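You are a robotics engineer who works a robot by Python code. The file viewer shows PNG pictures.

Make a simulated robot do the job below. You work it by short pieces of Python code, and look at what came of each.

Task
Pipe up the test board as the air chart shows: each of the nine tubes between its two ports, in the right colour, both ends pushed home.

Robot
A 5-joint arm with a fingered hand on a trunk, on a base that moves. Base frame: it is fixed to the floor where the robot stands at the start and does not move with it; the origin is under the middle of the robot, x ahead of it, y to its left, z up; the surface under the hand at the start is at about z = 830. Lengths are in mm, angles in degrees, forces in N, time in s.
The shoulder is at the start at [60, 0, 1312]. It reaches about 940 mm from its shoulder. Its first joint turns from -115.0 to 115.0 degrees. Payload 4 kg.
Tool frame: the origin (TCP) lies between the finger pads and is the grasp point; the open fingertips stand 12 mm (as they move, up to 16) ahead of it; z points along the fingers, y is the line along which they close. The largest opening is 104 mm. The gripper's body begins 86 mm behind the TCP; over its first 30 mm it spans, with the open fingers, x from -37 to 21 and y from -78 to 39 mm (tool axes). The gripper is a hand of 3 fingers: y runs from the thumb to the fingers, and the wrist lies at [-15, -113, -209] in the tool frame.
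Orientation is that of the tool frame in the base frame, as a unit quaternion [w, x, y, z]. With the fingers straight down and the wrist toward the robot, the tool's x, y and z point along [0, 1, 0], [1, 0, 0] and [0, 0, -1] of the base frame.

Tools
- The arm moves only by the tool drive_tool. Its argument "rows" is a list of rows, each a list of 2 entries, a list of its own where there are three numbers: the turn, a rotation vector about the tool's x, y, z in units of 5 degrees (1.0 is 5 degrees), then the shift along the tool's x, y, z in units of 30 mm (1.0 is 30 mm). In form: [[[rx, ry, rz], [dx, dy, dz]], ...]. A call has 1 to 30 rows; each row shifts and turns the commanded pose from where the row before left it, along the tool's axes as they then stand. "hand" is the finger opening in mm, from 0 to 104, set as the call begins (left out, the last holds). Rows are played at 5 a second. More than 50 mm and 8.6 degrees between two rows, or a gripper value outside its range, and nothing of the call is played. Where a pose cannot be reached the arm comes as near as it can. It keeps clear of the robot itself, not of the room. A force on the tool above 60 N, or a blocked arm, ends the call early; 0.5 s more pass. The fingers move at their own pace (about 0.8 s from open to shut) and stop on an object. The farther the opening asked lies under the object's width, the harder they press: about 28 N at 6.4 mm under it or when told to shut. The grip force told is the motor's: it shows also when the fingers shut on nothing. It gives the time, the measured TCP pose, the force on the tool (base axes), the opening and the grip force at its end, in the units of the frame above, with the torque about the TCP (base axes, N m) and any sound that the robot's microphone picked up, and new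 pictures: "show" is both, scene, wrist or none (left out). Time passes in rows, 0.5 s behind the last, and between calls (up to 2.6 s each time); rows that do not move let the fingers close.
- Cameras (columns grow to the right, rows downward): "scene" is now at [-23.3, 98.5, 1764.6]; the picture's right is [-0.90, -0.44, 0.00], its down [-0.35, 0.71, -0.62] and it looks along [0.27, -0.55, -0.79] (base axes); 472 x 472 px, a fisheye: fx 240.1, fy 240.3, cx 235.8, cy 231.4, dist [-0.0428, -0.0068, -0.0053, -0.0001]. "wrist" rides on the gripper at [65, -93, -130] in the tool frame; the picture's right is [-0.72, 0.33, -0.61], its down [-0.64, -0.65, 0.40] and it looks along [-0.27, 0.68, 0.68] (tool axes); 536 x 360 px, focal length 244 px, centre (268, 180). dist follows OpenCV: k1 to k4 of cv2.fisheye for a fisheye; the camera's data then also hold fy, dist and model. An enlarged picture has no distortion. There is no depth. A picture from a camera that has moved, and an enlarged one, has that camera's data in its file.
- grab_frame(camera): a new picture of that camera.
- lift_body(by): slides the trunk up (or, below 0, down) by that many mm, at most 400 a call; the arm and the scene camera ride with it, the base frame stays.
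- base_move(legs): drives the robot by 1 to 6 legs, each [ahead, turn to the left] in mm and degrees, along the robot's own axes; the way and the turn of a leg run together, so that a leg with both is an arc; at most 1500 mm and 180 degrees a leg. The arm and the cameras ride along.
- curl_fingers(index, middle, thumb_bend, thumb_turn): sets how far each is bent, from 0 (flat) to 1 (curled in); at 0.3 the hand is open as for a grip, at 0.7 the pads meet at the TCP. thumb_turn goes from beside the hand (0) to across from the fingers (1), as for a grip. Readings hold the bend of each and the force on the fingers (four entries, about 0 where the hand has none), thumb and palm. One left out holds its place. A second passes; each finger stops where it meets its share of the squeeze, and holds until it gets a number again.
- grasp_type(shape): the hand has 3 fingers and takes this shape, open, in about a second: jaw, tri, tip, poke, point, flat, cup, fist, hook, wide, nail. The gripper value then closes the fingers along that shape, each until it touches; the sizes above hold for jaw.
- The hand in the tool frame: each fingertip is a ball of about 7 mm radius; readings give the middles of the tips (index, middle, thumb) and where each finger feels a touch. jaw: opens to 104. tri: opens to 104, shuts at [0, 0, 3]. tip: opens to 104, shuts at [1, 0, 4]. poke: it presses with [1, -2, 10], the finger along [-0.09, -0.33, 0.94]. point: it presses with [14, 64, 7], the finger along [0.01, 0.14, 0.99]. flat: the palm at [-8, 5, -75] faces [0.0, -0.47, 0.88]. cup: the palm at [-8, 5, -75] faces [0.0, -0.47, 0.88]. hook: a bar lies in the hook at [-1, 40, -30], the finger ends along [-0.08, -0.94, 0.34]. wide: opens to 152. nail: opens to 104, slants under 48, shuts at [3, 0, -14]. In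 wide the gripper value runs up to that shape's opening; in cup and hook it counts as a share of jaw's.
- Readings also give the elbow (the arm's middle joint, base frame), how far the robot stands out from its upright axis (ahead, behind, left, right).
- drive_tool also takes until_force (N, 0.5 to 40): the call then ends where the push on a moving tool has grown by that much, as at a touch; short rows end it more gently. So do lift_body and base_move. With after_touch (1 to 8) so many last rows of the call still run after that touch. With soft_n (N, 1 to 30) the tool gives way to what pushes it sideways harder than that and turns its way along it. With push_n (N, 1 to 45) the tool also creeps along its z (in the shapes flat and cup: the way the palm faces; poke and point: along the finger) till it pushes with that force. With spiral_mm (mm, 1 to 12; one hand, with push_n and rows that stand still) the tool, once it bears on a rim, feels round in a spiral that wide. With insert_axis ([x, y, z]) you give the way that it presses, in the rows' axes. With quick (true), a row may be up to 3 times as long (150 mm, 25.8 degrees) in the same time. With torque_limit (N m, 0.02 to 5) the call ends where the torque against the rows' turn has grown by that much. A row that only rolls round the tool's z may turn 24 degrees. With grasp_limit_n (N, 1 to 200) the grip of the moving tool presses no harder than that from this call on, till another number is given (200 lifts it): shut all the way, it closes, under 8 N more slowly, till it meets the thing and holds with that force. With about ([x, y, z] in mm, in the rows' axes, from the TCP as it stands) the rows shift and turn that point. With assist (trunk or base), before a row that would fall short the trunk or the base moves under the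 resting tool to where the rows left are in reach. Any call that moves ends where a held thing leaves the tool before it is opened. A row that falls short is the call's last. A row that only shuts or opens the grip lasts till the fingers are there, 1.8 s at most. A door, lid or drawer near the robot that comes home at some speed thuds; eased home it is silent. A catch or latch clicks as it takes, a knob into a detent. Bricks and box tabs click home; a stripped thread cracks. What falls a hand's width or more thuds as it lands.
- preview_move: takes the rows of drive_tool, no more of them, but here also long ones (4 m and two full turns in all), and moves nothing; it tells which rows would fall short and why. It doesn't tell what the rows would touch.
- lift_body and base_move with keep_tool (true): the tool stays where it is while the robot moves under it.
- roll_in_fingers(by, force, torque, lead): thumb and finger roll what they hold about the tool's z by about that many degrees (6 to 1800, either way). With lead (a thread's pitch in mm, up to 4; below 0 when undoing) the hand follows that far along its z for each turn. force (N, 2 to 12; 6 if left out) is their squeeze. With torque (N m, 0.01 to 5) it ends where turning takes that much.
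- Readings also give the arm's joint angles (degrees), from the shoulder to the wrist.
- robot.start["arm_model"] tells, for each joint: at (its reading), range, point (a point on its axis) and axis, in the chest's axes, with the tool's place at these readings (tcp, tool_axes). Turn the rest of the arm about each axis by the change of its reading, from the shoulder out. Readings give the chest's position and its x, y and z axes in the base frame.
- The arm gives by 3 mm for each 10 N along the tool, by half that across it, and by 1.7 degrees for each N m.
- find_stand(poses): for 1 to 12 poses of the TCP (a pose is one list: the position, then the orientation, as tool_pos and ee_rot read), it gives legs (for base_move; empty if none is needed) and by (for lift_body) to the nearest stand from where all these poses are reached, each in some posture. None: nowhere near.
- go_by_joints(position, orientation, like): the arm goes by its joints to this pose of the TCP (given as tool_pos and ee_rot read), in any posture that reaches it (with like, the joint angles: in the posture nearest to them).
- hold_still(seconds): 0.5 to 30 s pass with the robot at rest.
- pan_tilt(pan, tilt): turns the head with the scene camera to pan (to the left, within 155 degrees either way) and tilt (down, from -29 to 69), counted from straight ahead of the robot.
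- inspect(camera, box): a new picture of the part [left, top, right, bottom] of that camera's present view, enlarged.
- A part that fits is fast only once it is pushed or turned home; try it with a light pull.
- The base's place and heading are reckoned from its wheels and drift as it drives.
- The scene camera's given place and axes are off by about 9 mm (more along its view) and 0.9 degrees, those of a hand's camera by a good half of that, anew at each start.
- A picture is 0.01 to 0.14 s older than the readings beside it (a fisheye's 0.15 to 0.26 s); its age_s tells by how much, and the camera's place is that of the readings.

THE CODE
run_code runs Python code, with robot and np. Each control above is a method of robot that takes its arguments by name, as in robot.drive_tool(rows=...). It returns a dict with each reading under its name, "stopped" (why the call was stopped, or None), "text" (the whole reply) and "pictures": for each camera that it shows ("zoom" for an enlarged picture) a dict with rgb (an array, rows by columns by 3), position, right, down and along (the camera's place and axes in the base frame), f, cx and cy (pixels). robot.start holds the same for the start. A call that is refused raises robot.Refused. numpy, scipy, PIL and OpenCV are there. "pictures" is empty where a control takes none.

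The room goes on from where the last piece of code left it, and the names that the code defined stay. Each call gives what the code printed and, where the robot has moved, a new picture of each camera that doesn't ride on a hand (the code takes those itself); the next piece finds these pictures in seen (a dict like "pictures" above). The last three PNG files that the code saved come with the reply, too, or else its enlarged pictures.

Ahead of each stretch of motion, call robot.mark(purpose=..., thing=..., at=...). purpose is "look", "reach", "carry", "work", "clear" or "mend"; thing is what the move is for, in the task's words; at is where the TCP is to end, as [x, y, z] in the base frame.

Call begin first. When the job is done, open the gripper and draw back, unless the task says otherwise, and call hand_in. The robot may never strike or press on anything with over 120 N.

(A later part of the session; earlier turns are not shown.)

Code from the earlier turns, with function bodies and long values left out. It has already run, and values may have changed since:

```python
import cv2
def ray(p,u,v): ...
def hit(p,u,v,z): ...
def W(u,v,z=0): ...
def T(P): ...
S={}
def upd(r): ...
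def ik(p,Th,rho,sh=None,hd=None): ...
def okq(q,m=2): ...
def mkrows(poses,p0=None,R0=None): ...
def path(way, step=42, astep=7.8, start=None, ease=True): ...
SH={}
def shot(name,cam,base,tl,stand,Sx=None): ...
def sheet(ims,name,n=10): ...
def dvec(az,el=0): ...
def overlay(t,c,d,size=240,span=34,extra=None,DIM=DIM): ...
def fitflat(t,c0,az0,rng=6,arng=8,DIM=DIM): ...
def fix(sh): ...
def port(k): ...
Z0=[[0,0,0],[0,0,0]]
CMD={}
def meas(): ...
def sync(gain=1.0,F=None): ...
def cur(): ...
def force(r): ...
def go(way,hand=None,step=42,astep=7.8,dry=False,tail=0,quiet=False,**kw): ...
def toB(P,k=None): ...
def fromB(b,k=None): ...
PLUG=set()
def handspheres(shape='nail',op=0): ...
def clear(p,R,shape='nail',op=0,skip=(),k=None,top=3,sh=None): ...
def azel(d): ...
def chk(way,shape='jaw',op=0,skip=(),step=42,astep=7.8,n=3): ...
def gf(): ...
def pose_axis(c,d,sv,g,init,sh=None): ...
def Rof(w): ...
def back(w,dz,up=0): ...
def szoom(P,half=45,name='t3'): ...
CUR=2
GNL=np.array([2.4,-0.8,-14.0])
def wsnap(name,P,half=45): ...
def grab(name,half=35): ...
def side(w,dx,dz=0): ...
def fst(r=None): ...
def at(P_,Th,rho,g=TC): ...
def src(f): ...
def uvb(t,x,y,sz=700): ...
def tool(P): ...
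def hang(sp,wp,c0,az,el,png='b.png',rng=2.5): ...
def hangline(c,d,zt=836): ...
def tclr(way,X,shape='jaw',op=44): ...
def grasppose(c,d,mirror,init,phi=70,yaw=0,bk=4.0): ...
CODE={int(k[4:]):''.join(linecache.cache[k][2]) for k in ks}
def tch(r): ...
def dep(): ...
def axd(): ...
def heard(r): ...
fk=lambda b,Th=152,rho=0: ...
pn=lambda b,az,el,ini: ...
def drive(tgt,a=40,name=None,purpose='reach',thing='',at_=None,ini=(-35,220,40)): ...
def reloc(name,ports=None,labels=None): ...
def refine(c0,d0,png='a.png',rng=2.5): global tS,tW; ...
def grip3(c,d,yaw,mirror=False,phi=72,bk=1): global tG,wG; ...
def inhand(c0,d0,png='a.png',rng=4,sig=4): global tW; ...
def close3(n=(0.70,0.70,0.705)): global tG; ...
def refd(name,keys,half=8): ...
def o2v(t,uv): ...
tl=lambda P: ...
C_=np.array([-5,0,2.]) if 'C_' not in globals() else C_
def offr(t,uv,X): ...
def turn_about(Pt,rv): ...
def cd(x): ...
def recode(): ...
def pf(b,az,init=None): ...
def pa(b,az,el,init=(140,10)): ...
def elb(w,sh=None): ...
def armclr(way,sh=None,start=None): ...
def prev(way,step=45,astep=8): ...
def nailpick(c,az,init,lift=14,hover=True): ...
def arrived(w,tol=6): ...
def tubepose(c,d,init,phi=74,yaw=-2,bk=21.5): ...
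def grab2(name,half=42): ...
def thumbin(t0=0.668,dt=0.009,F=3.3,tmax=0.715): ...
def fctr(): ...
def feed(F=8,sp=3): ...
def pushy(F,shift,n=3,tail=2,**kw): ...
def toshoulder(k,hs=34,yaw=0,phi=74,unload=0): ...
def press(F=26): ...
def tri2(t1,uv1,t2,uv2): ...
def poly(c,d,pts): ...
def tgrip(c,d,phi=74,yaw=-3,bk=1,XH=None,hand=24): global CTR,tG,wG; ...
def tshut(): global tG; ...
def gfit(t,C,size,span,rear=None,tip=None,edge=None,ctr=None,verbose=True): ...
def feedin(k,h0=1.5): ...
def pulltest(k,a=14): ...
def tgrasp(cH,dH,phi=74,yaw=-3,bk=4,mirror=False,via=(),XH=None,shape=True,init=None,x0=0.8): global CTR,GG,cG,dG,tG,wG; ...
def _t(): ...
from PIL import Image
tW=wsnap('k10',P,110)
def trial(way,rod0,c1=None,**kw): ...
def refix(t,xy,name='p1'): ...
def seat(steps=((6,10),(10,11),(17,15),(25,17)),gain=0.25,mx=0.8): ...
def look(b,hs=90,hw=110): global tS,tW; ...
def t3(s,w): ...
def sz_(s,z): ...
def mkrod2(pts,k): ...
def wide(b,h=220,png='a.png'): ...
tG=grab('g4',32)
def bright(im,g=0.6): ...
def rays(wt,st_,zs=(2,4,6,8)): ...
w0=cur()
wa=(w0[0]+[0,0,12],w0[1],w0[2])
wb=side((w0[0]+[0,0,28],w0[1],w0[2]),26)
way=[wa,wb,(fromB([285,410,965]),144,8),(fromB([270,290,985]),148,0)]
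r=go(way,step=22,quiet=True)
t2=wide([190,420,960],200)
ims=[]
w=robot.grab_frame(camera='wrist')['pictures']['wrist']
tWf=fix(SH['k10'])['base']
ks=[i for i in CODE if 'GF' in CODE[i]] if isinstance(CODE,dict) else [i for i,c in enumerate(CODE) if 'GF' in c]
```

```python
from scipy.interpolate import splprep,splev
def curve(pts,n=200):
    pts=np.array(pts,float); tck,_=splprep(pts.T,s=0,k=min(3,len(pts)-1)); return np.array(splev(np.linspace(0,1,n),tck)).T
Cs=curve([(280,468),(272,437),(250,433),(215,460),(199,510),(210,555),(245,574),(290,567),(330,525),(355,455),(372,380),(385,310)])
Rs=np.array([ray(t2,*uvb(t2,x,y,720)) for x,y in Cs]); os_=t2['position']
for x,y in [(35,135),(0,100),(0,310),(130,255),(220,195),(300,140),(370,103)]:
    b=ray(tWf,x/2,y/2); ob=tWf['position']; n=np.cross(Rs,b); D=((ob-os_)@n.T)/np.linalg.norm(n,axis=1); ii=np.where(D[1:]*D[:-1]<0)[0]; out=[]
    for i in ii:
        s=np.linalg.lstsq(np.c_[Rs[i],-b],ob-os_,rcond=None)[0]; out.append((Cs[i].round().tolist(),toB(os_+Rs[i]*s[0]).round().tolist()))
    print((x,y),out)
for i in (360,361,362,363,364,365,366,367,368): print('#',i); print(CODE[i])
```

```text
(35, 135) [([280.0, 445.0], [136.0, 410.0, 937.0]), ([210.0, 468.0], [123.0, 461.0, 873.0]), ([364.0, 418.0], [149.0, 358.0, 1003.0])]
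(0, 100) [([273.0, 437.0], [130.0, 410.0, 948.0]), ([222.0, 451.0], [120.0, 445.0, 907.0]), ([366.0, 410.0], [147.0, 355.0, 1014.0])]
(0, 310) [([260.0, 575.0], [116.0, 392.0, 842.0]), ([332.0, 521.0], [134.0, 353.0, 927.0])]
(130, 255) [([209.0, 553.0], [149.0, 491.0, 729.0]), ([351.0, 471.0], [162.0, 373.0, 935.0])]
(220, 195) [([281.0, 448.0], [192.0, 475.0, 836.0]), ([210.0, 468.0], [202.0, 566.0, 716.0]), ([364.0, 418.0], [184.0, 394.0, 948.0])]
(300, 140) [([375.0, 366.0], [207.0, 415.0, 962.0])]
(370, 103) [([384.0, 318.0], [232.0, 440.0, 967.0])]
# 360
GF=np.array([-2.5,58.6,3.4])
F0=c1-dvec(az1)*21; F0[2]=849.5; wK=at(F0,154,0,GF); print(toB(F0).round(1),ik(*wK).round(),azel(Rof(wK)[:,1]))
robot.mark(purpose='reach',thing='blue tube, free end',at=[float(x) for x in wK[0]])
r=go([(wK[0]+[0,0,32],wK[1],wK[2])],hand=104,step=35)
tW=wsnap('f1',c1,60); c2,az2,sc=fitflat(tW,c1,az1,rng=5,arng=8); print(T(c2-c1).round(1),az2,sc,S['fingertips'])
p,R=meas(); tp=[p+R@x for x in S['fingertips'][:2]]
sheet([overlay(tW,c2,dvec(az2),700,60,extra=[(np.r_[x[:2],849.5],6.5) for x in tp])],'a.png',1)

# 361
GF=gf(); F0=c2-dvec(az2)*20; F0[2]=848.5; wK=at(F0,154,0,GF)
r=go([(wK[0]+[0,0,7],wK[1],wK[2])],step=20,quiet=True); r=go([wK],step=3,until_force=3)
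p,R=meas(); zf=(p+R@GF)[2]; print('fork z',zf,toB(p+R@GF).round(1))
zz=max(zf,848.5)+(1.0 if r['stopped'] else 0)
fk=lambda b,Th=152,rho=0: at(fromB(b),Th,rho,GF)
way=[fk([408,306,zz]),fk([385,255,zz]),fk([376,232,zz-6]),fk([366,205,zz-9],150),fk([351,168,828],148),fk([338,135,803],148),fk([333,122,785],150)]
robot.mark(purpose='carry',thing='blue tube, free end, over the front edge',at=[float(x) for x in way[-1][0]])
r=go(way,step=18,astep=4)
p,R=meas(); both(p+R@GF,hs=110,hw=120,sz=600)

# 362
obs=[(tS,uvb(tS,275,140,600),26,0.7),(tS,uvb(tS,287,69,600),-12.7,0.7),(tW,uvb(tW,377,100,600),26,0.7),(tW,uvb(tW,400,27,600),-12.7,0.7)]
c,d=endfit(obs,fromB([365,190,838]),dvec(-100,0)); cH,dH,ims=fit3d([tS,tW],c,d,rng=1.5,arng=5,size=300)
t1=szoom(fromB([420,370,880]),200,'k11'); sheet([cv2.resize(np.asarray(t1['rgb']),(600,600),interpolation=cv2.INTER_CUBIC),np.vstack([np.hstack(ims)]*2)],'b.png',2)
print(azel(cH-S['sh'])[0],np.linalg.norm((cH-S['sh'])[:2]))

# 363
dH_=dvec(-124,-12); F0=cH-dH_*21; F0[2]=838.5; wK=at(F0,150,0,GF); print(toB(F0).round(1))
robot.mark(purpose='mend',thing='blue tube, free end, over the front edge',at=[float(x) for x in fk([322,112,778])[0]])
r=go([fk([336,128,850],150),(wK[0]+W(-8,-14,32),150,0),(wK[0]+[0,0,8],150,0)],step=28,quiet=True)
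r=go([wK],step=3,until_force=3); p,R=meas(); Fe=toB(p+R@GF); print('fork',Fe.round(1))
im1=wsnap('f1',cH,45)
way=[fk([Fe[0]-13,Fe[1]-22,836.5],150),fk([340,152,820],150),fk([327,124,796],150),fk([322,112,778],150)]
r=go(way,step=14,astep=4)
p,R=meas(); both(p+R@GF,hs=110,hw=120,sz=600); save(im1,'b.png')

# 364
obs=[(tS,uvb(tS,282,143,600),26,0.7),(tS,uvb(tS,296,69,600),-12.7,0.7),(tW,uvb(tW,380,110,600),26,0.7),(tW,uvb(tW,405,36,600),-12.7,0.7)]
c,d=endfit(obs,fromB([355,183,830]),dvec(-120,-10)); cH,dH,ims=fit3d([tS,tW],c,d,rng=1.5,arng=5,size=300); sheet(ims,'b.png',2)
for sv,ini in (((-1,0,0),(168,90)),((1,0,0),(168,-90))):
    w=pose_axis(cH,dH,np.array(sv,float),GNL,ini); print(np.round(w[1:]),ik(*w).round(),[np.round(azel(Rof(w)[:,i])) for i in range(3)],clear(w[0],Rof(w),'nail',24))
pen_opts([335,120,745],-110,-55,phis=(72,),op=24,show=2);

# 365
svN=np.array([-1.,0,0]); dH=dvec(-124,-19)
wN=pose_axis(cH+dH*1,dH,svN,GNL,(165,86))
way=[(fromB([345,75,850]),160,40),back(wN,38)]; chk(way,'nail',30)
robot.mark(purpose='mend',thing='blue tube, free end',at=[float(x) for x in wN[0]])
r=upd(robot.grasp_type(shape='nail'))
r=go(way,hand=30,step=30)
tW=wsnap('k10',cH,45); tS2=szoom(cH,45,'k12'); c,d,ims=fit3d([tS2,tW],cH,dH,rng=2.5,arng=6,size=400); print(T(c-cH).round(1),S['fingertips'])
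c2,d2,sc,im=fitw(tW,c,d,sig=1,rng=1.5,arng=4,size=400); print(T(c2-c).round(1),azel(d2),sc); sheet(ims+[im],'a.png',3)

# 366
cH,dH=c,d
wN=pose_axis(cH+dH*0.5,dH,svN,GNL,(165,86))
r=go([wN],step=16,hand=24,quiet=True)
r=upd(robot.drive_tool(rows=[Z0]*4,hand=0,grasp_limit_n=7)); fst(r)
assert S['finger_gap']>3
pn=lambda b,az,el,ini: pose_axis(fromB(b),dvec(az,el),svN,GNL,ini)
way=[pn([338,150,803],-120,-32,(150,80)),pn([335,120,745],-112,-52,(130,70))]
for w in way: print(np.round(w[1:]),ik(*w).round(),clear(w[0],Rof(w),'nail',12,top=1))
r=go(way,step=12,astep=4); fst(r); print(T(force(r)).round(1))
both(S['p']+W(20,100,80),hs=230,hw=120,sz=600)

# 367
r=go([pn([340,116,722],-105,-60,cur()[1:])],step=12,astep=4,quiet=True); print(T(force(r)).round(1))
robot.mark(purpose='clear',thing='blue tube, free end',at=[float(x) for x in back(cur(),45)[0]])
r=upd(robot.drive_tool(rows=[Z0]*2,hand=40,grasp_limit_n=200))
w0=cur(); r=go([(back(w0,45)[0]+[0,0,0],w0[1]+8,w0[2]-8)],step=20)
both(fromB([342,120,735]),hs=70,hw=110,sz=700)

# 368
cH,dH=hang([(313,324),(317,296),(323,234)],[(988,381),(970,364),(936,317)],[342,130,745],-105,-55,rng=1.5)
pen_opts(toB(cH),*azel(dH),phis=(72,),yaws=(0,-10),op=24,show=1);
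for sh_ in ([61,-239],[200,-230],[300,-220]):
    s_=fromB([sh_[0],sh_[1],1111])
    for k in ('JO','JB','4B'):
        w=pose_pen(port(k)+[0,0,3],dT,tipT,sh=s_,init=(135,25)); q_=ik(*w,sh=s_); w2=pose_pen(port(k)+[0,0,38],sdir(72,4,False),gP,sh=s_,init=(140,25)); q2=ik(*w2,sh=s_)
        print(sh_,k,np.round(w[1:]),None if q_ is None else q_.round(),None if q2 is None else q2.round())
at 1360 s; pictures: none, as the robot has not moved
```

```python
LOOP1=fromB(np.array([(140,409,912),(136,410,937),(130,410,948)]+[tuple(sz) for sz in [toB(hit(t2,*uvb(t2,x,y,720),z)) for x,y,z in ((215,460,950),(199,510,940),(210,555,932),(245,574,927),(290,567,925))]]+[(134,353,927),(162,373,935),(184,394,948),(207,415,962),(232,440,967),(258,464,940)]))
print(toB(LOOP1).round())
def clr_at(w,X,shape='jaw',op=28):
    names,sp=handspheres(shape,op); R=Rof(w); D=np.linalg.norm((w[0]+sp[:,:3]@R.T)[:,None]-X[None],axis=2)-sp[:,3:4]-3; j=np.unravel_index(D.argmin(),D.shape); return round(float(D.min()),1),names[j[0]]
GG=np.array([0.8,0.8,3.8])
for b,az in (((-190,121,650),-90),((-150,121,650),-90),((-115,121,650),-90),((-100,121,650),-70),((-30,121,650),-60),((-300,121,650),-76)):
    c=fromB(b); d=dvec(az,-72); X=hangline(c,d)
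    for phi in (72,66,60):
        w=grasppose(c,d,False,(165,20),phi=phi,yaw=-5,bk=-1); q=ik(*w); print(b,az,phi,np.round(w[1:]),None if q is None else q.round(),okq(q,1),clear(w[0],Rof(w),'jaw',30,top=1),clr_at(w,X))
t_=szoom(fromB([-250,480,835]),300,'k11'); Image.fromarray(cv2.resize(np.asarray(t_['rgb']),(1000,1000),interpolation=cv2.INTER_CUBIC)).save('a.png'); tL=t_
```

```text
[[140. 409. 912.]
 [136. 410. 937.]
 [130. 410. 948.]
 [ 90. 412. 950.]
 [ 67. 393. 940.]
 [ 58. 368. 932.]
 [ 69. 349. 927.]
 [ 95. 341. 925.]
 [134. 353. 927.]
 [162. 373. 935.]
 [184. 394. 948.]
 [207. 415. 962.]
 [232. 440. 967.]
 [258. 464. 940.]]
(-190, 121, 650) -90 72 [153.  29.] [-52.  82. 124. -54.  29.] True [('palm-table', 40.6)] (7.8, 'palm')
(-190, 121, 650) -90 66 [150.  37.] [-52.  84. 125. -59.  37.] True [('palm-table', 48.4)] (15.1, 'palm')
(-190, 121, 650) -90 60 [147.  43.] [-51.  87. 125. -64.  43.] True [('palm-table', 57.7)] (16.5, 'index')
(-150, 121, 650) -90 72 [153.  26.] [-45.  83. 125. -55.  26.] True [('palm-table', 43.1)] (7.2, 'palm')
(-150, 121, 650) -90 66 [150.  34.] [-44.  85. 126. -60.  34.] True [('palm-table', 51.7)] (14.5, 'palm')
(-150, 121, 650) -90 60 [148.  40.] [-44.  87. 126. -65.  40.] True [('palm-table', 61.4)] (16.5, 'index')
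(-115, 121, 650) -90 72 [153.  23.] [-38.  83. 126. -56.  23.] True [('palm-table', 45.3)] (6.6, 'palm')
(-115, 121, 650) -90 66 [150.  31.] [-38.  85. 126. -61.  31.] True [('palm-table', 54.6)] (14.0, 'palm')
(-115, 121, 650) -90 60 [147.  38.] [-37.  87. 126. -66.  38.] True [('palm-table', 64.5)] (16.5, 'index')
(-100, 121, 650) -70 72 [151.  14.] [-36.  83. 126. -58.  14.] True [('palm-table', 44.0)] (5.0, 'palm')
(-100, 121, 650) -70 66 [149.  22.] [-35.  85. 126. -62.  22.] True [('palm-table', 52.6)] (12.7, 'palm')
(-100, 121, 650) -70 60 [146.  29.] [-35.  87. 126. -68.  29.] True [('palm-table', 62.0)] (16.5, 'index')
(-30, 121, 650) -60 72 [148.   6.] [-24.  84. 126. -61.   6.] True [('palm-table', 49.9)] (4.6, 'palm')
(-30, 121, 650) -60 66 [146.  14.] [-23.  86. 126. -66.  14.] True [('palm-table', 58.7)] (12.4, 'palm')
(-30, 121, 650) -60 60 [142.  22.] [-22.  88. 126. -72.  22.] True [('palm-table', 68.2)] (16.5, 'index')
(-300, 121, 650) -76 72 [152.  31.] [-70.  80. 119. -46.  31.] True [('palm-table', 32.3)] (7.8, 'palm')
(-300, 121, 650) -76 66 [150.  38.] [-70.  82. 119. -51.  38.] True [('palm-table', 37.1)] (15.2, 'palm')
(-300, 121, 650) -76 60 [147.  45.] [-70.  84. 120. -56.  45.] True [('palm-table', 43.6)] (16.5, 'index')
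at 1360 s; pictures: a.png
```

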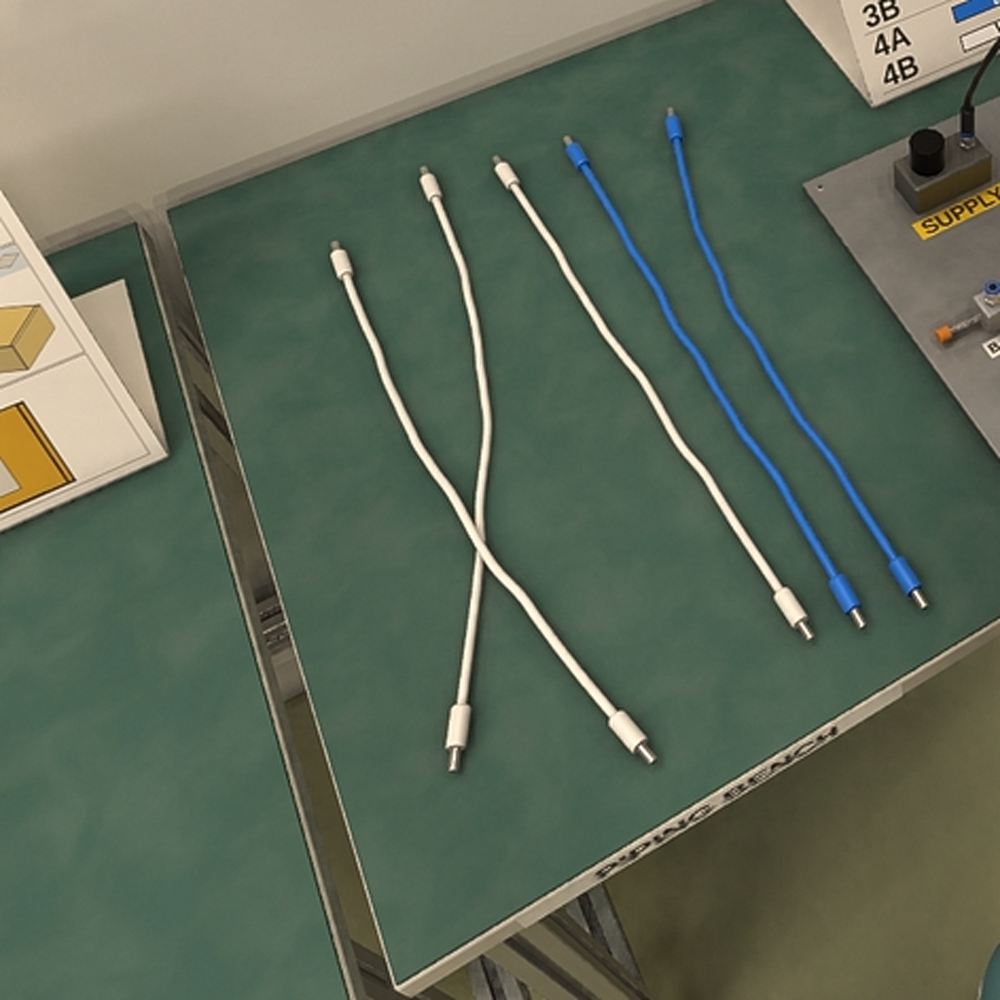

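```python
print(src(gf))
def trace(t,pts,sz=1000,z=834.5,n=120):
    X=np.array([toB(hit(t,*uvb(t,x,y,sz),z)) for x,y in curve(pts,n)]); s=np.r_[0,np.cumsum(np.linalg.norm(np.diff(X,axis=0),axis=1))]; return X,s
XW,sW=trace(tL,[(790,607),(745,535),(700,472),(668,425),(640,377),(605,335),(570,278),(520,190),(506,173)])
print(XW[::12].round(),sW[-1])
GF=np.array([-2.5,58.6,3.4])
i=np.searchsorted(sW,235); Fb=XW[i]; print(Fb.round(),np.degrees(np.arctan2(*(XW[i+4]-XW[i-4])[1::-1])).round())
for Th in (156,160,163):
    for b in (Fb+[0,0,5.3],np.array([-190,222,840])):
        w=at(fromB(b),Th,0,GF); R=Rof(w); print(Th,ik(*w).round(),okq(ik(*w),1),'thumb z',(w[0]+R@[0,-60,2])[2].round(1),azel(R[:,1]),clear(w[0],R,'jaw',104,top=3))
```

```text
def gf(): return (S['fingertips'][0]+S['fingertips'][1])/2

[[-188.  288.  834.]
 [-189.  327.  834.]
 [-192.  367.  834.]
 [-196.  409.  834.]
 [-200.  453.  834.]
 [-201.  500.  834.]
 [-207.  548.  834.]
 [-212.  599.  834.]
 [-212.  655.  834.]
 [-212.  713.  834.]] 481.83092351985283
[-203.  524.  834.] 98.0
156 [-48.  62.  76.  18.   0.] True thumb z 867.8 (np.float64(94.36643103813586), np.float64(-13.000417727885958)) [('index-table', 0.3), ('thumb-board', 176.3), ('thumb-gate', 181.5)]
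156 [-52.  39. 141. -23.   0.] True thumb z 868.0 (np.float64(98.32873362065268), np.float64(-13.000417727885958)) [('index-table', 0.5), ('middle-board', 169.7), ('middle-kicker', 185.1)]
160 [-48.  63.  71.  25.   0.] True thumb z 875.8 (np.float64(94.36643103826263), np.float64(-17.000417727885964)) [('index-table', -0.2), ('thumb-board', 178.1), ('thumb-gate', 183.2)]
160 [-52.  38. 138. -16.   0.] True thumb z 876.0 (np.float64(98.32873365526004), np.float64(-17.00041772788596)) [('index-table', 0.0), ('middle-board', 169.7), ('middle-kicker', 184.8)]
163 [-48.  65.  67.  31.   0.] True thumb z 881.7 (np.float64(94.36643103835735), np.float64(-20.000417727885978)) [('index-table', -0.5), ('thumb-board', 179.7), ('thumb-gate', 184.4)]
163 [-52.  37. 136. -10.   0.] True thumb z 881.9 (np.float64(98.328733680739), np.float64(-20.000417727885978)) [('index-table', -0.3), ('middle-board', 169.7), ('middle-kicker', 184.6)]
at 1360 s; pictures: none, as the robot has not moved
```

```python
fk=lambda b,Th=152,rho=0: at(fromB(np.array(b,float)),Th,rho,GF)
wK=fk([Fb[0],Fb[1],839.8])
way=[(fromB([120,230,1005]),150,0),(fromB([-110,340,950]),152,0),fk([Fb[0]+5,Fb[1]-15,885]),fk([Fb[0],Fb[1],858])]
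chk(way,'jaw',104); tclr(way,LOOP1,op=104); assert prev(way)
robot.mark(purpose='reach',thing='white tube for GATE BACK - 1B',at=[float(x) for x in wK[0]])
r=go(way,hand=104,quiet=True); print(r['stopped'],arrived(way[-1]),S['fingertips'])
def forkview(Fb,h=45):
    global tW
    tW=wsnap('f1',fromB(Fb),h+10); p,R=meas(); tp=[p+R@x for x in S['fingertips'][:2]]; print('fork',toB((tp[0]+tp[1])/2).round(1))
    t_=szoom(fromB(Fb),h+10,'k12')
    ex=[(np.r_[x[:2],834.5],1) for x in tp]+[(x,6.5) for x in tp]+[(fromB(x),0.5) for x in XW[::2]]
    sheet([overlay(t,fromB(Fb),None,700,h,extra=ex) for t in (tW,t_)],'a.png',2); return t_
t_=forkview(Fb)
```

```text
16 rows; least [(18.9, 'index-table', 15), (37.2, 'index-table', 14), (62.2, 'index-table', 13)] IK bad [] q end [-48.  58.  82.  12.   0.]
tube clearance [(60.1, 'middle', 18), (60.2, 'middle', 19), (63.0, 'middle', 20)] of 43
15 every row is in reach
None True [[  9.1  58.4   3. ]
 [ -8.3  58.7   3.9]
 [ -0.2 -58.9   2. ]]
fork [-207.1  525.2  858.3]
at 1365 s; pictures: scene, a.png
```

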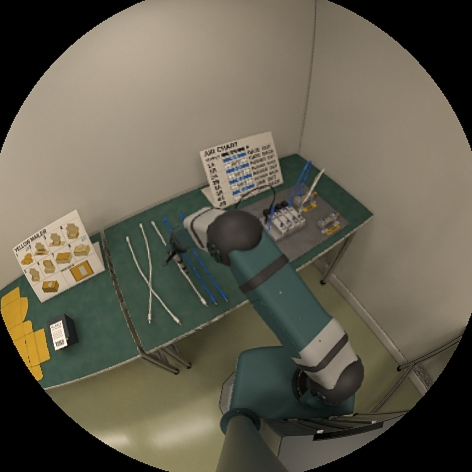

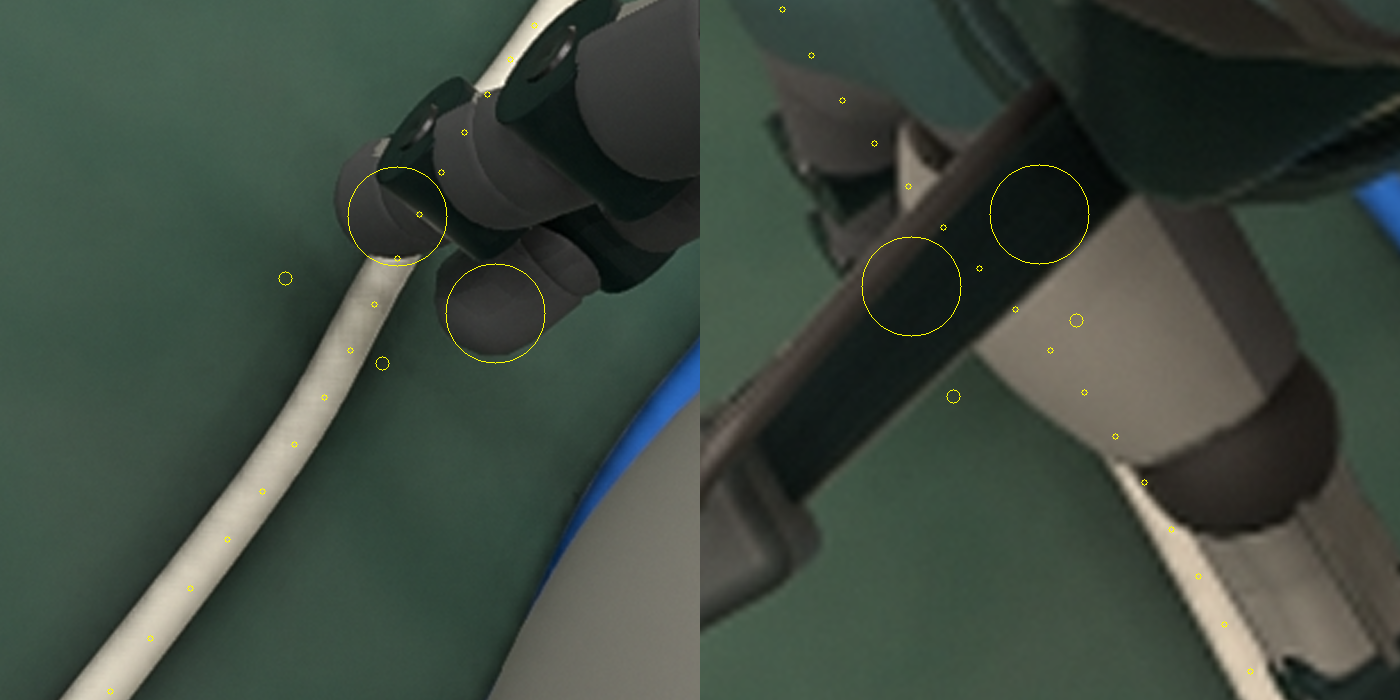

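```python
GF=np.array([0.4,58.5,3.4]); Fb2=Fb+[-0.4,0,0]
r=go([fk([Fb2[0],Fb2[1],847])],step=10,quiet=True); p,R=meas(); e=toB(p+R@GF); print(e.round(1))
r=go([fk([Fb2[0]+(Fb2[0]-e[0])*0.5,Fb2[1],836])],step=2.5,until_force=2,quiet=True); p,R=meas(); print(toB(p+R@GF).round(1),T(force(r)).round(1),r['stopped']); fst(r)
t_=forkview(Fb,35)
```

```text
[-202.4  524.   845.6]
[-203.4  523.4  839.4] [ 0.4 -0.5  0.7] stopped in row 6: the force on the tool changed by as much as was asked; the commanded pose now lies on the row's line, as far along as the tool got
t 1370.0 bend [0.3, 0.3, 0.34, 0.97] tips [[9.1, 58.4, 3.0], [-8.3, 58.7, 3.9], [-0.2, -58.9, 2.0]] ff [0.0, 0.1, 0.0, 0.1] gap 97.7 grip 0.0 ('', "stopped in row 6: the force on the tool changed by as much as was asked; the commanded pose now lies on the row's line, as far along as the tool got")
fork [-203.4  523.4  839.4]
at 1372 s; pictures: scene, a.png
```

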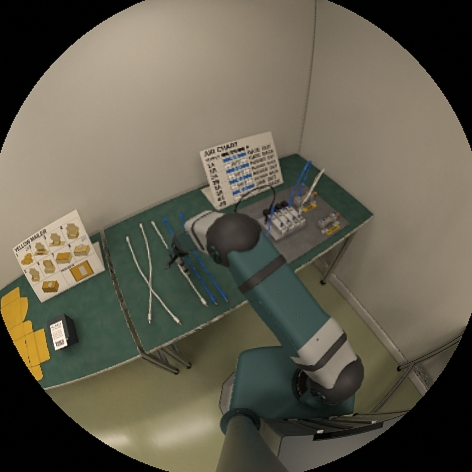

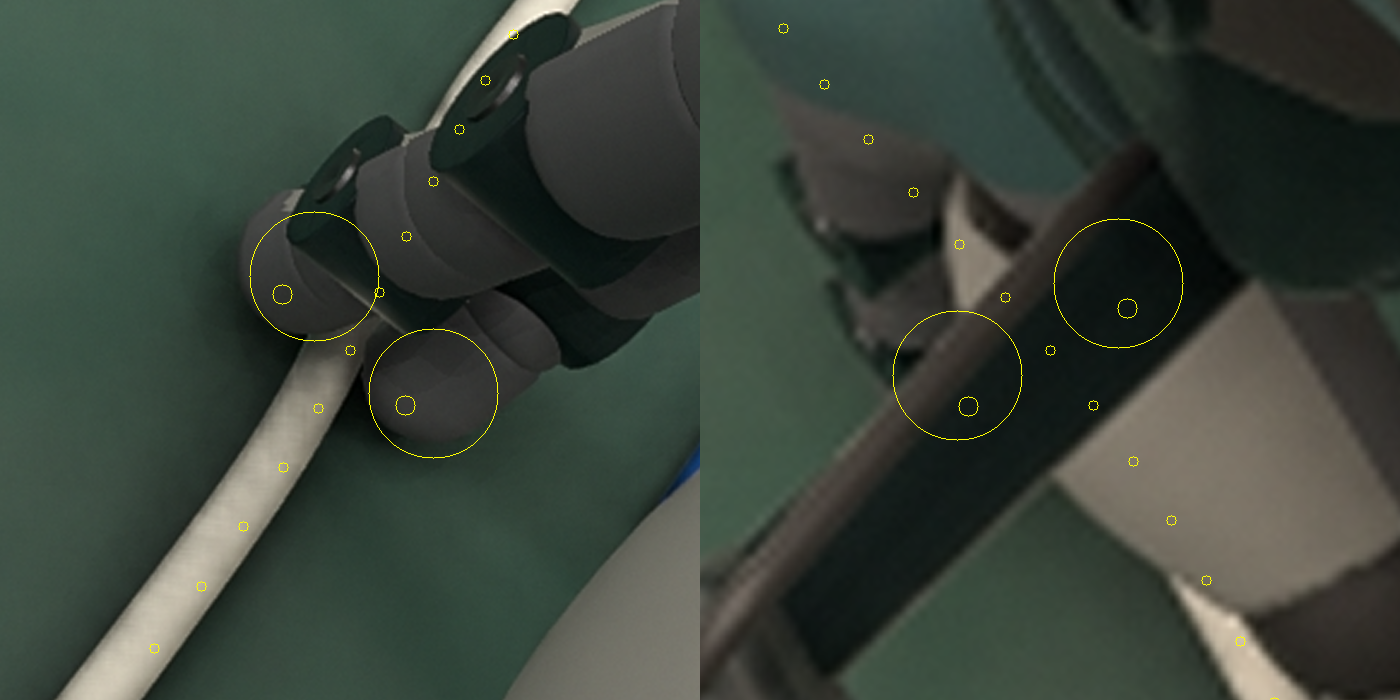

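```python
robot.mark(purpose='carry',thing='white tube, slid out over the front edge',at=[float(x) for x in fk([-187,224,839])[0]])
def forkz(): p,R=CMD['p'],CMD['R']; return toB(p+R@GF)[2]
r=upd(robot.drive_tool(rows=[Z0]*2,push_n=2,insert_axis=axd())); sync(1,force(r)); print(T(force(r)).round(1),forkz())
r=go([fk([-199.5,455,forkz()])],step=12,push_n=2,insert_axis=axd(),quiet=True); p,R=meas(); print(toB(p+R@GF).round(1),T(force(r)).round(1),r['stopped']); fst(r)
t2=wide([-190,330,835],200)
```

```text
[0.1 0.3 1.4] 837.3049896904769
[-199.4  455.2  838.7] [0.5 2.4 2.4] None
t 1375.2 bend [0.3, 0.3, 0.34, 0.97] tips [[9.1, 58.4, 3.0], [-8.3, 58.7, 3.9], [-0.2, -58.9, 2.0]] ff [0.0, 3.0, 0.0, 0.1] gap 98.0 grip 0.0 ([None, [-12.2, 62.3, 11.6], None], None)
at 1377 s; pictures: scene, a.png
```

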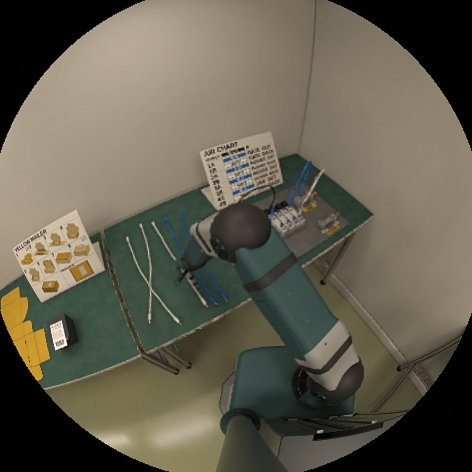

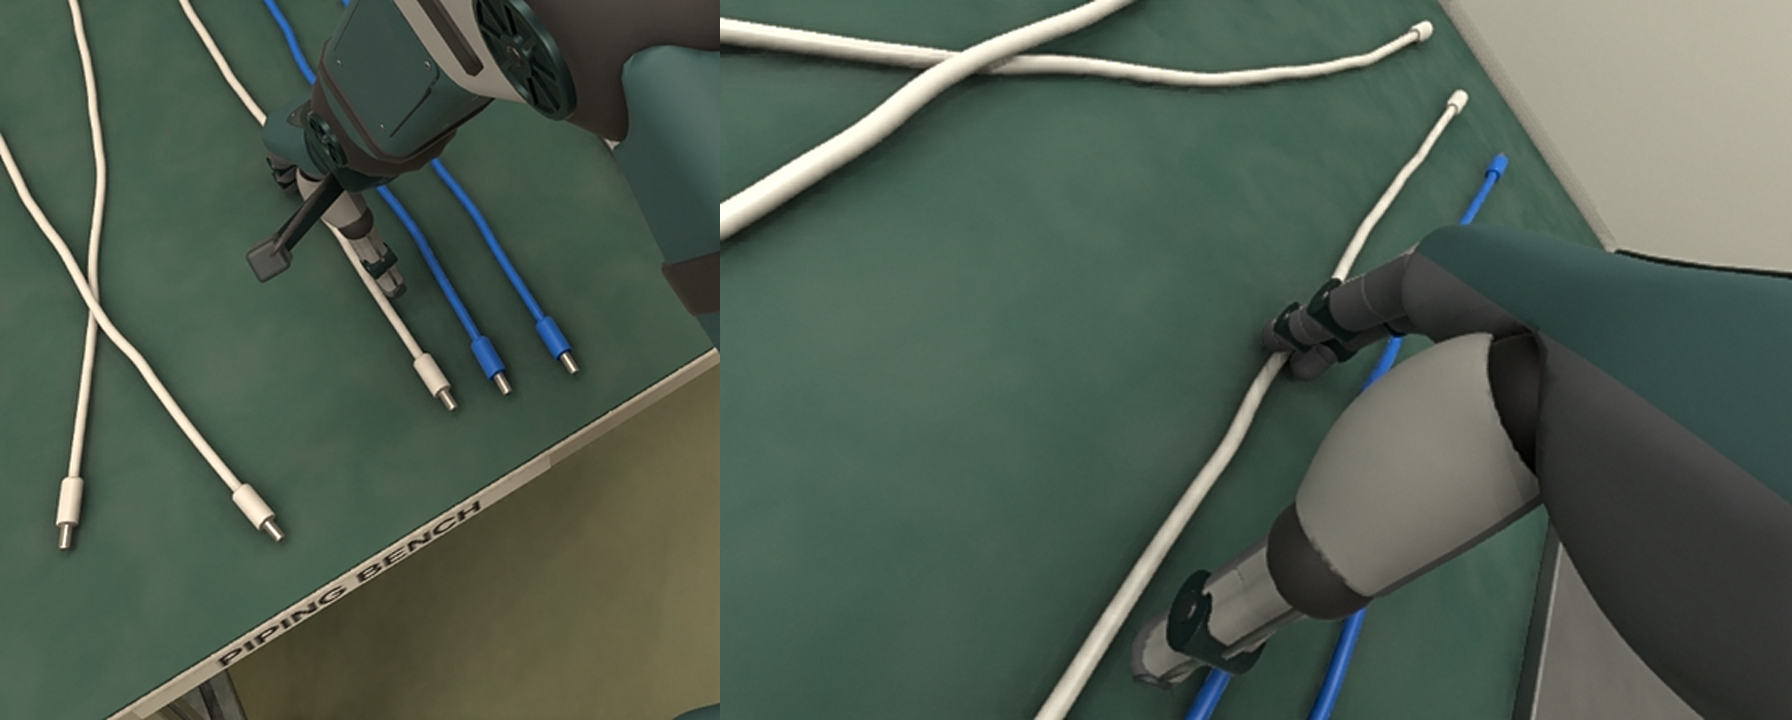

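```python
c1=fromB([-188,288,837.5]); t_=szoom(c1,45,'k12'); c2,az2,sc=fitflat(t_,c1,-88,rng=4,arng=8); print(toB(c2).round(1),az2,sc)
print(GNL)
GT=np.array([0.4,0,3.2])
cE=fromB([-185,180,832]); dE=dvec(-88,-15)
for sv,ini in (((-1,0,0),(165,86)),((1,0,0),(165,-86))):
  for g,sh_ in ((GNL,'nail'),(GT,'jaw')):
    w=pose_axis(cE,dE,np.array(sv,float),g,ini); q=ik(*w); print(sh_,np.round(w[1:]),None if q is None else q.round(),okq(q,1),[np.round(azel(Rof(w)[:,i])) for i in range(3)],clear(w[0],Rof(w),sh_,24))
    for b,az,el in (((-180,140,790),-85,-40),((-150,110,720),-75,-55),((-140,105,660),-75,-68)):
        w=pose_axis(fromB(b),dvec(az,el),np.array(sv,float),g,w[1:]); q=ik(*w); print('   ',np.round(w[1:]),None if q is None else q.round(),okq(q,1),clear(w[0],Rof(w),sh_,12,top=1))
```

```text
[-187.2  283.7  837.5] -89.57592004822573 1.0552286285601036
[  2.4  -0.8 -14. ]
nail [165.  95.] [-51.  48. 137. -20.  95.] True [array([92., 15.]), array([ 14., -37.]), array([164., -49.])] [('index-table', 7.6), ('palm-board', 123.4), ('palm-kicker', 155.3)]
    [140.  91.] [-51.  73. 142. -75.  91.] True [('index-table', 42.8)]
    [124.  82.] [ -45.  100.  127. -104.   82.] True [('index-table', 85.7)]
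    [111.  84.] [ -43.  118.  107. -113.   84.] True [('index-table', 129.9)]
jaw [165.  93.] [-49.  45. 139. -19.  93.] True [array([92., 15.]), array([ 13., -36.]), array([164., -50.])] [('index-table', 7.9), ('palm-board', 119.6), ('palm-kicker', 150.5)]
    [140.  90.] [-49.  72. 145. -77.  90.] True [('index-table', 46.4)]
    [124.  81.] [ -43.  100.  130. -106.   81.] True [('index-table', 89.4)]
    [111.  84.] [ -41.  118.  109. -116.   84.] False [('index-table', 132.1)]
nail [165. -78.] [-58.  46. 132. -13. -78.] True [array([-88., -15.]), array([172., -32.]), array([ 23., -53.])] [('middle-table', 13.4), ('thumb-board', 151.9), ('thumb-kicker', 183.6)]
    [139. -81.] [-60.  66. 143. -69. -81.] True [('index-table', 56.8)]
    [125. -91.] [ -57.   94.  132. -101.  -91.] True [('middle-table', 101.6)]
    [112. -91.] [ -55.  112.  113. -113.  -91.] True [('middle-table', 138.0)]
jaw [165. -76.] [-60.  43. 133. -12. -76.] True [array([-88., -15.]), array([172., -32.]), array([ 24., -54.])] [('middle-table', 7.5), ('thumb-board', 163.1), ('thumb-kicker', 194.6)]
    [139. -80.] [-62.  64. 145. -70. -80.] True [('middle-table', 48.1)]
    [125. -90.] [ -59.   95.  134. -103.  -90.] True [('middle-table', 91.8)]
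    [112. -91.] [ -57.  113.  114. -116.  -91.] False [('middle-table', 132.0)]
at 1377 s; pictures: 3239_zoom.png
```

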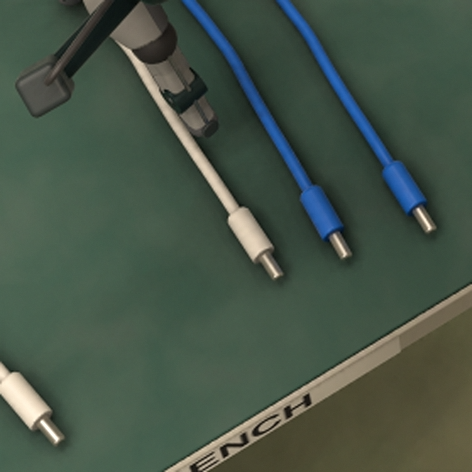

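```python
sync(); 
way=[fk([-198,440,840.8]),fk([-195.5,405,840.6]),fk([-191.5,365,840.4]),fk([-188.5,325,840]),fk([-187.3,300,839.8]),fk([-186,225,839.8]),fk([-185.5,205,838.6]),fk([-185,196,837])]
chk(way,'jaw',104,step=16)
r=go(way,step=16,quiet=True); p,R=meas(); print(toB(p+R@GF).round(1),T(force(r)).round(1),r['stopped']); fst(r)
look([-185,180,835],70,60)
```

```text
18 rows; least [(-1.6, 'middle-table', 17), (-0.7, 'index-table', 16), (0.5, 'index-table', 15)] IK bad [17] q end [-52.  41. 147. -36.   0.]
IK bad at [17] [array([-52.,  41., 147., -36.,   0.])]
Traceback (most recent call last):
  File "code560", line 4, in <module>
    r=go(way,step=16,quiet=True); p,R=meas(); print(toB(p+R@GF).round(1),T(force(r)).round(1),r['stopped']); fst(r)
  File "code28", line 21, in go
    assert not bad
           ^^^^^^^
AssertionError
at 1377 s; pictures: none, as the robot has not moved
```

```python
way=[fk([-198,440,840.8]),fk([-195.5,405,840.6]),fk([-191.5,365,840.4],153),fk([-188.5,325,840.2],154),fk([-187.3,300,840],155),fk([-186,225,840],159),fk([-185.5,205,838.8],160),fk([-185,196,837.2],160)]
chk(way,'jaw',104,step=16); assert prev(way,16)
r=go(way,step=16,quiet=True); p,R=meas(); print(toB(p+R@GF).round(1),T(force(r)).round(1),r['stopped']); fst(r)
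look([-185,180,835],70,60)
```

```text
18 rows; least [(-2.1, 'middle-table', 17), (-1.3, 'index-table', 16), (-0.3, 'index-table', 15)] IK bad [] q end [-52.  37. 143. -20.   0.]
18 every row is in reach
[-183.4  197.   838.1] [0.5 0.3 0.2] None
t 1380.7 bend [0.32, 0.29, 0.34, 0.97] tips [[8.5, 57.3, 1.7], [-9.0, 59.9, 4.0], [-0.2, -58.9, 2.0]] ff [0.3, 0.9, 0.0, 0.0] gap 95.4 grip 0.1 ([[4.6, 60.2, 7.4], [-3.6, 61.1, 10.3], None], None)
at 1382 s; pictures: scene, a.png
```

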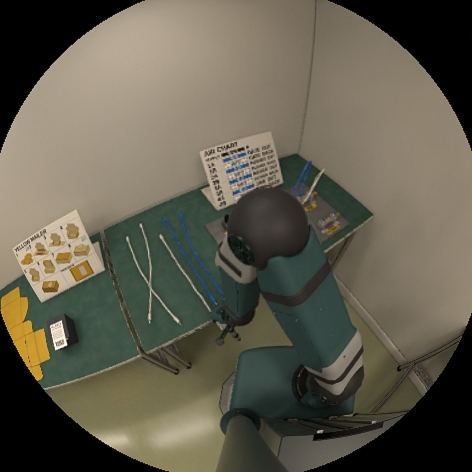

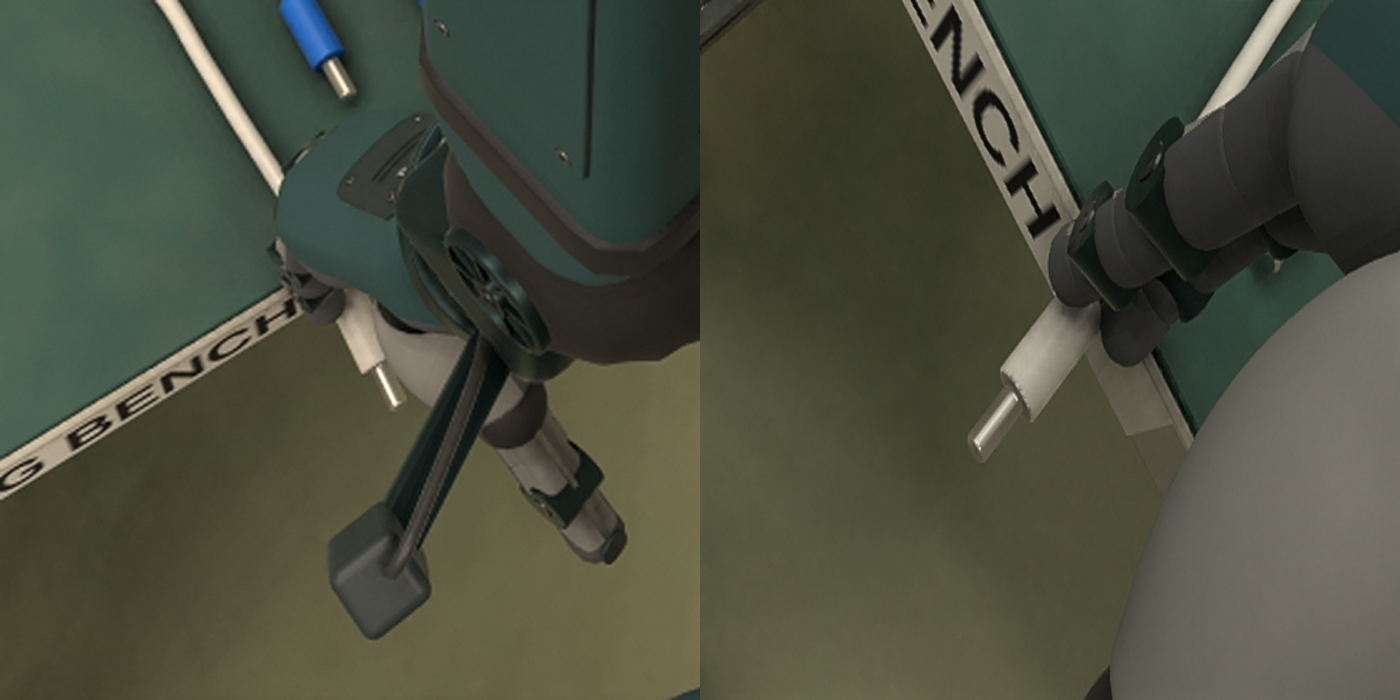

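```python
GT=np.array([0.2,0,2.0]); svN=np.array([-1.,0,0])
cE=fromB([-183.5,170,834]); dE=dvec(-88,-8)
wN=pose_axis(cE,dE,svN,GT,(168,90)); print(np.round(wN[1:]),ik(*wN).round())
w1=[fk([-184.7,186,835],161)]
w2=[fk([-184,192,860],162),(fromB([-160,150,872]),165,35),back(wN,42)]
chk(w1+w2,'jaw',60,step=16); 
XT=fromB(np.array([[-184,v,835] for v in range(140,330,5)]))
tclr(w1+w2,XT,op=104); tclr(w1+w2,XT,op=32); assert prev(w1+w2)
r=go(w1,step=8,quiet=True); fst(r)
robot.mark(purpose='reach',thing='white tube, end at the table edge',at=[float(x) for x in wN[0]])
r=go(w2,step=30,hand=34,quiet=True); print(r['stopped'],arrived(w2[-1]))
look([-184,170,835],55,50)
```

```text
[172.  93.] [-49.  43. 137.  -8.  93.]
17 rows; least [(19.1, 'index-table', 11), (19.3, 'index-table', 10), (19.3, 'index-table', 12)] IK bad [] q end [-45.  36. 140.  -4.  93.]
tube clearance [(-2.6, 'index', 0), (2.0, 'index', 1), (10.6, 'index', 4)] of 29
tube clearance [(-0.1, 'index', 0), (10.7, 'index', 1), (22.6, 'index', 6)] of 29
15 every row is in reach
t 1386.1 bend [0.31, 0.3, 0.34, 0.97] tips [[8.7, 58.9, 2.7], [-9.0, 59.9, 4.0], [-0.2, -58.9, 2.0]] ff [0.2, 0.5, 0.0, 0.0] gap 95.8 grip 0.0 ([None, [-4.6, 61.6, 11.1], None], None)
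None True
at 1390 s; pictures: scene, a.png
```

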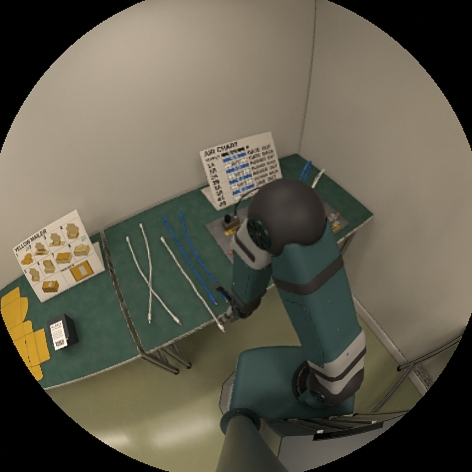

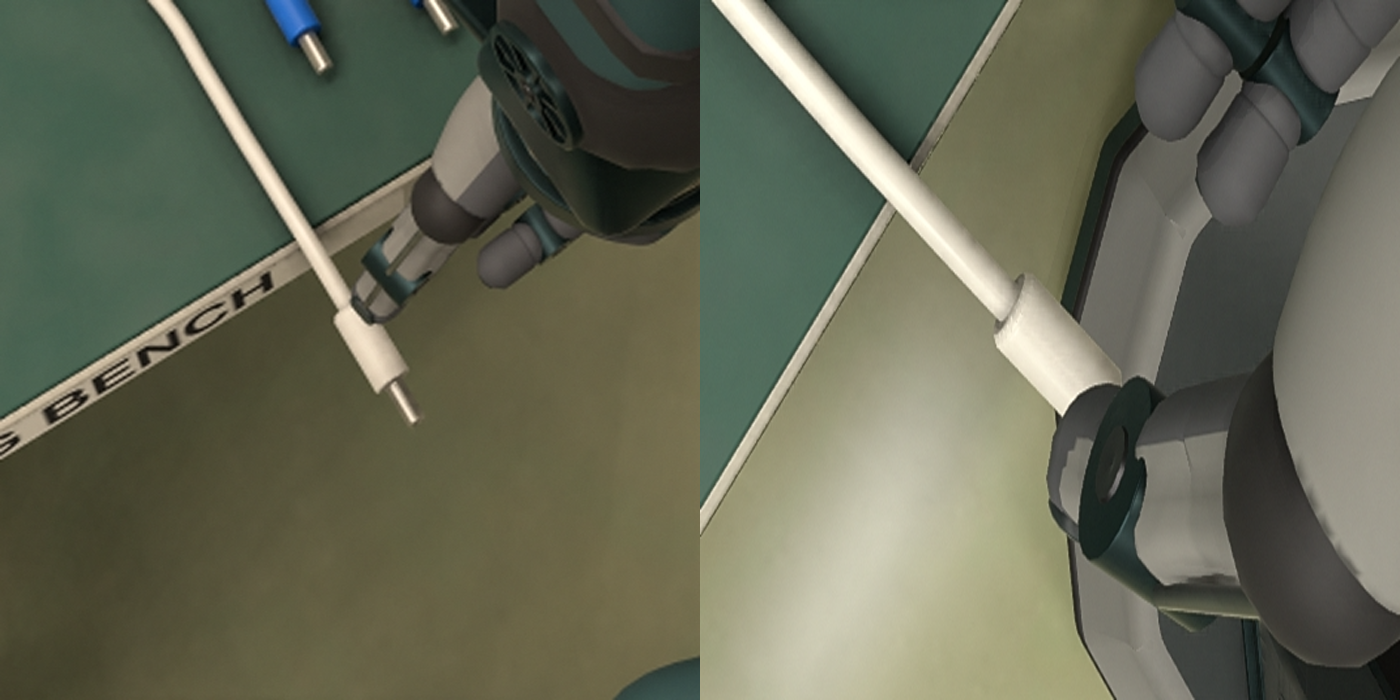

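```python
cH,dH=hang([(417,423),(391,382),(351,311)],[(None),(None),(1012,308)],[-184,170,833],-88,-8,rng=2)
print(tool(cH).round(1))
```

```text
B [-182.9  167.9  829.7] az,el [-91.  -6.] tip [-181.7  142.1  827.2] cost 2.1
B [-182.8  168.   832.2] az,el [-89.4 -12.3] scores [np.float64(0.69), np.float64(0.6)]
[-2.9  0.8 45.5]
at 1390 s; pictures: b.png
```

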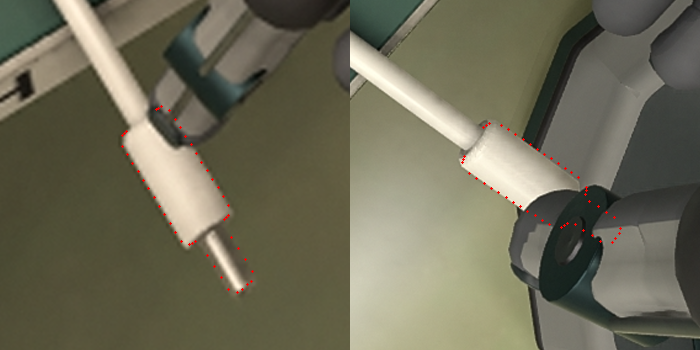

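```python
cH=fromB([-182.8,168,831.3]); dH=dvec(-90,-9)
wN=pose_axis(cH,dH,svN,GT,cur()[1:])
pn=lambda b,az,el,ini: pose_axis(fromB(b),dvec(az,el),svN,GT,ini)
wayP=[pn([-180,138,803],-86,-26,(155,90)),pn([-165,110,740],-80,-44,(135,85)),pn([-146,99,670],-75,-56,(122,82))]
for w in [wN]+wayP: print(np.round(w[1:]),ik(*w).round(),clear(w[0],Rof(w),'jaw',12,top=1))
assert prev([wN]+wayP)
r=go([wN],step=16,hand=28,quiet=True); print((tool(cH)-GT).round(1))
r=upd(robot.drive_tool(rows=[Z0]*4,hand=0,grasp_limit_n=7)); tch(r)
tG=grab('g4',36); sheet([overlay(tG,C_,None,600,36)],'a.png',1)
```

```text
[171.  95.] [-49.  44. 138. -10.  95.] [('index-table', 21.8)]
[154.  91.] [-49.  58. 146. -50.  91.] [('index-table', 49.6)]
[136.  85.] [-47.  88. 138. -90.  85.] [('index-table', 81.5)]
[123.  81.] [ -43.  109.  120. -106.   81.] [('index-table', 125.8)]
9 would fall short: row 4, 5, 6, 7, 8, 9 (row 4: the arm would meet the robot's body; short by 10.0 mm and 5.0 degrees; another posture of the arm reaches the last pose; with assist the robot looks for a place from which the rows are in reach)
Traceback (most recent call last):
  File "code564", line 6, in <module>
    assert prev([wN]+wayP)
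           ~~~~^^^^^^^^^^^
AssertionError
at 1390 s; pictures: scene
```

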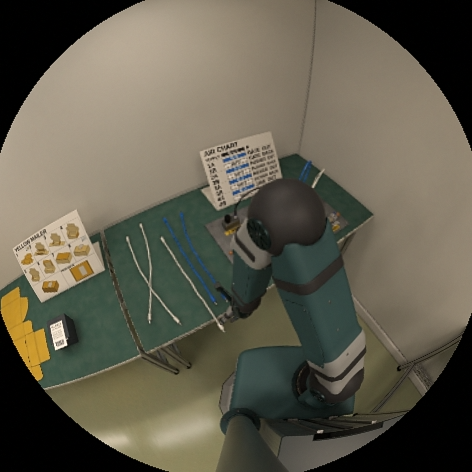

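```python
def pv_(way,step=45):
    p0,th0,rh0=cur(); Z,poses=path(way,step,8,start=np.r_[p0,th0,rh0]); rows=mkrows(poses,CMD['p'],CMD['R']); t=robot.preview_move(rows=rows[:30])['text'].split('\n')[0]; return len(rows),t[:130]
for name,pts in dict(A=[([-180,138,803],-86,-18),([-165,115,740],-80,-26),([-146,110,665],-75,-32)],
  B=[([-178,140,803],-86,-18),([-140,125,750],-70,-30),([-90,120,680],-60,-40)],
  C=[([-178,140,803],-86,-20),([-165,140,740],-80,-35),([-146,140,650],-75,-45)],
  D=[([-170,140,803],-80,-18),([-110,130,760],-60,-28),([-30,120,700],-50,-38)],
  E=[([-186,140,803],-92,-20),([-205,130,740],-100,-35),([-230,125,655],-105,-45)]).items():
    ini=(160,90); ws=[]
    for b,az,el in pts: w=pn(b,az,el,ini); ini=w[1:]; ws.append(w)
    print(name,[np.round(w[1:]).tolist() for w in ws],pv_([wN]+ws))
for b,az,el in (((-190,121,650),-90,-72),((-150,121,650),-80,-72),((-100,121,650),-70,-72),((-150,135,680),-80,-65),((-230,121,650),-100,-72)):
    w=grasppose(fromB(b),dvec(az,el),False,(160,20),phi=70,yaw=-3,bk=-1); print(b,np.round(w[1:]),pv_([(fromB([-130,140,800]),165,40),side(w,40),w]))
```

```text
A [[162.0, 91.0], [154.0, 83.0], [147.0, 76.0]] (7, "would fall short: row 4, 5, 6 (row 4: the arm would meet the robot's body; short by 34.0 mm and 5.0 degrees; another posture of th")
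B [[162.0, 91.0], [148.0, 71.0], [131.0, 59.0]] (9, "would fall short: row 4, 8 (row 4: the arm would meet the robot's body; short by 9.0 mm and 3.0 degrees; another posture of the ar")
C [[160.0, 91.0], [145.0, 84.0], [134.0, 79.0]] (8, "would fall short: row 4, 5, 6, 7, 8 (row 4: the arm would meet the robot's body; short by 17.0 mm and 5.0 degrees; another posture")
D [[162.0, 84.0], [146.0, 57.0], [120.0, 45.0]] (11, 'every row is in reach')
E [[160.0, 98.0], [143.0, 107.0], [131.0, 111.0]] (8, "would fall short: row 4, 5, 6, 7, 8 (row 4: the arm would meet the robot's body; short by 24.0 mm and 7.0 degrees; another posture")
(-190, 121, 650) [154.  33.] (12, 'every row is in reach')
(-150, 121, 650) [154.  25.] (12, 'every row is in reach')
(-100, 121, 650) [153.  17.] (13, 'every row is in reach')
(-150, 135, 680) [161.  24.] (11, 'every row is in reach')
(-230, 121, 650) [153.  40.] (13, 'every row is in reach')
at 1390 s; pictures: scene
```

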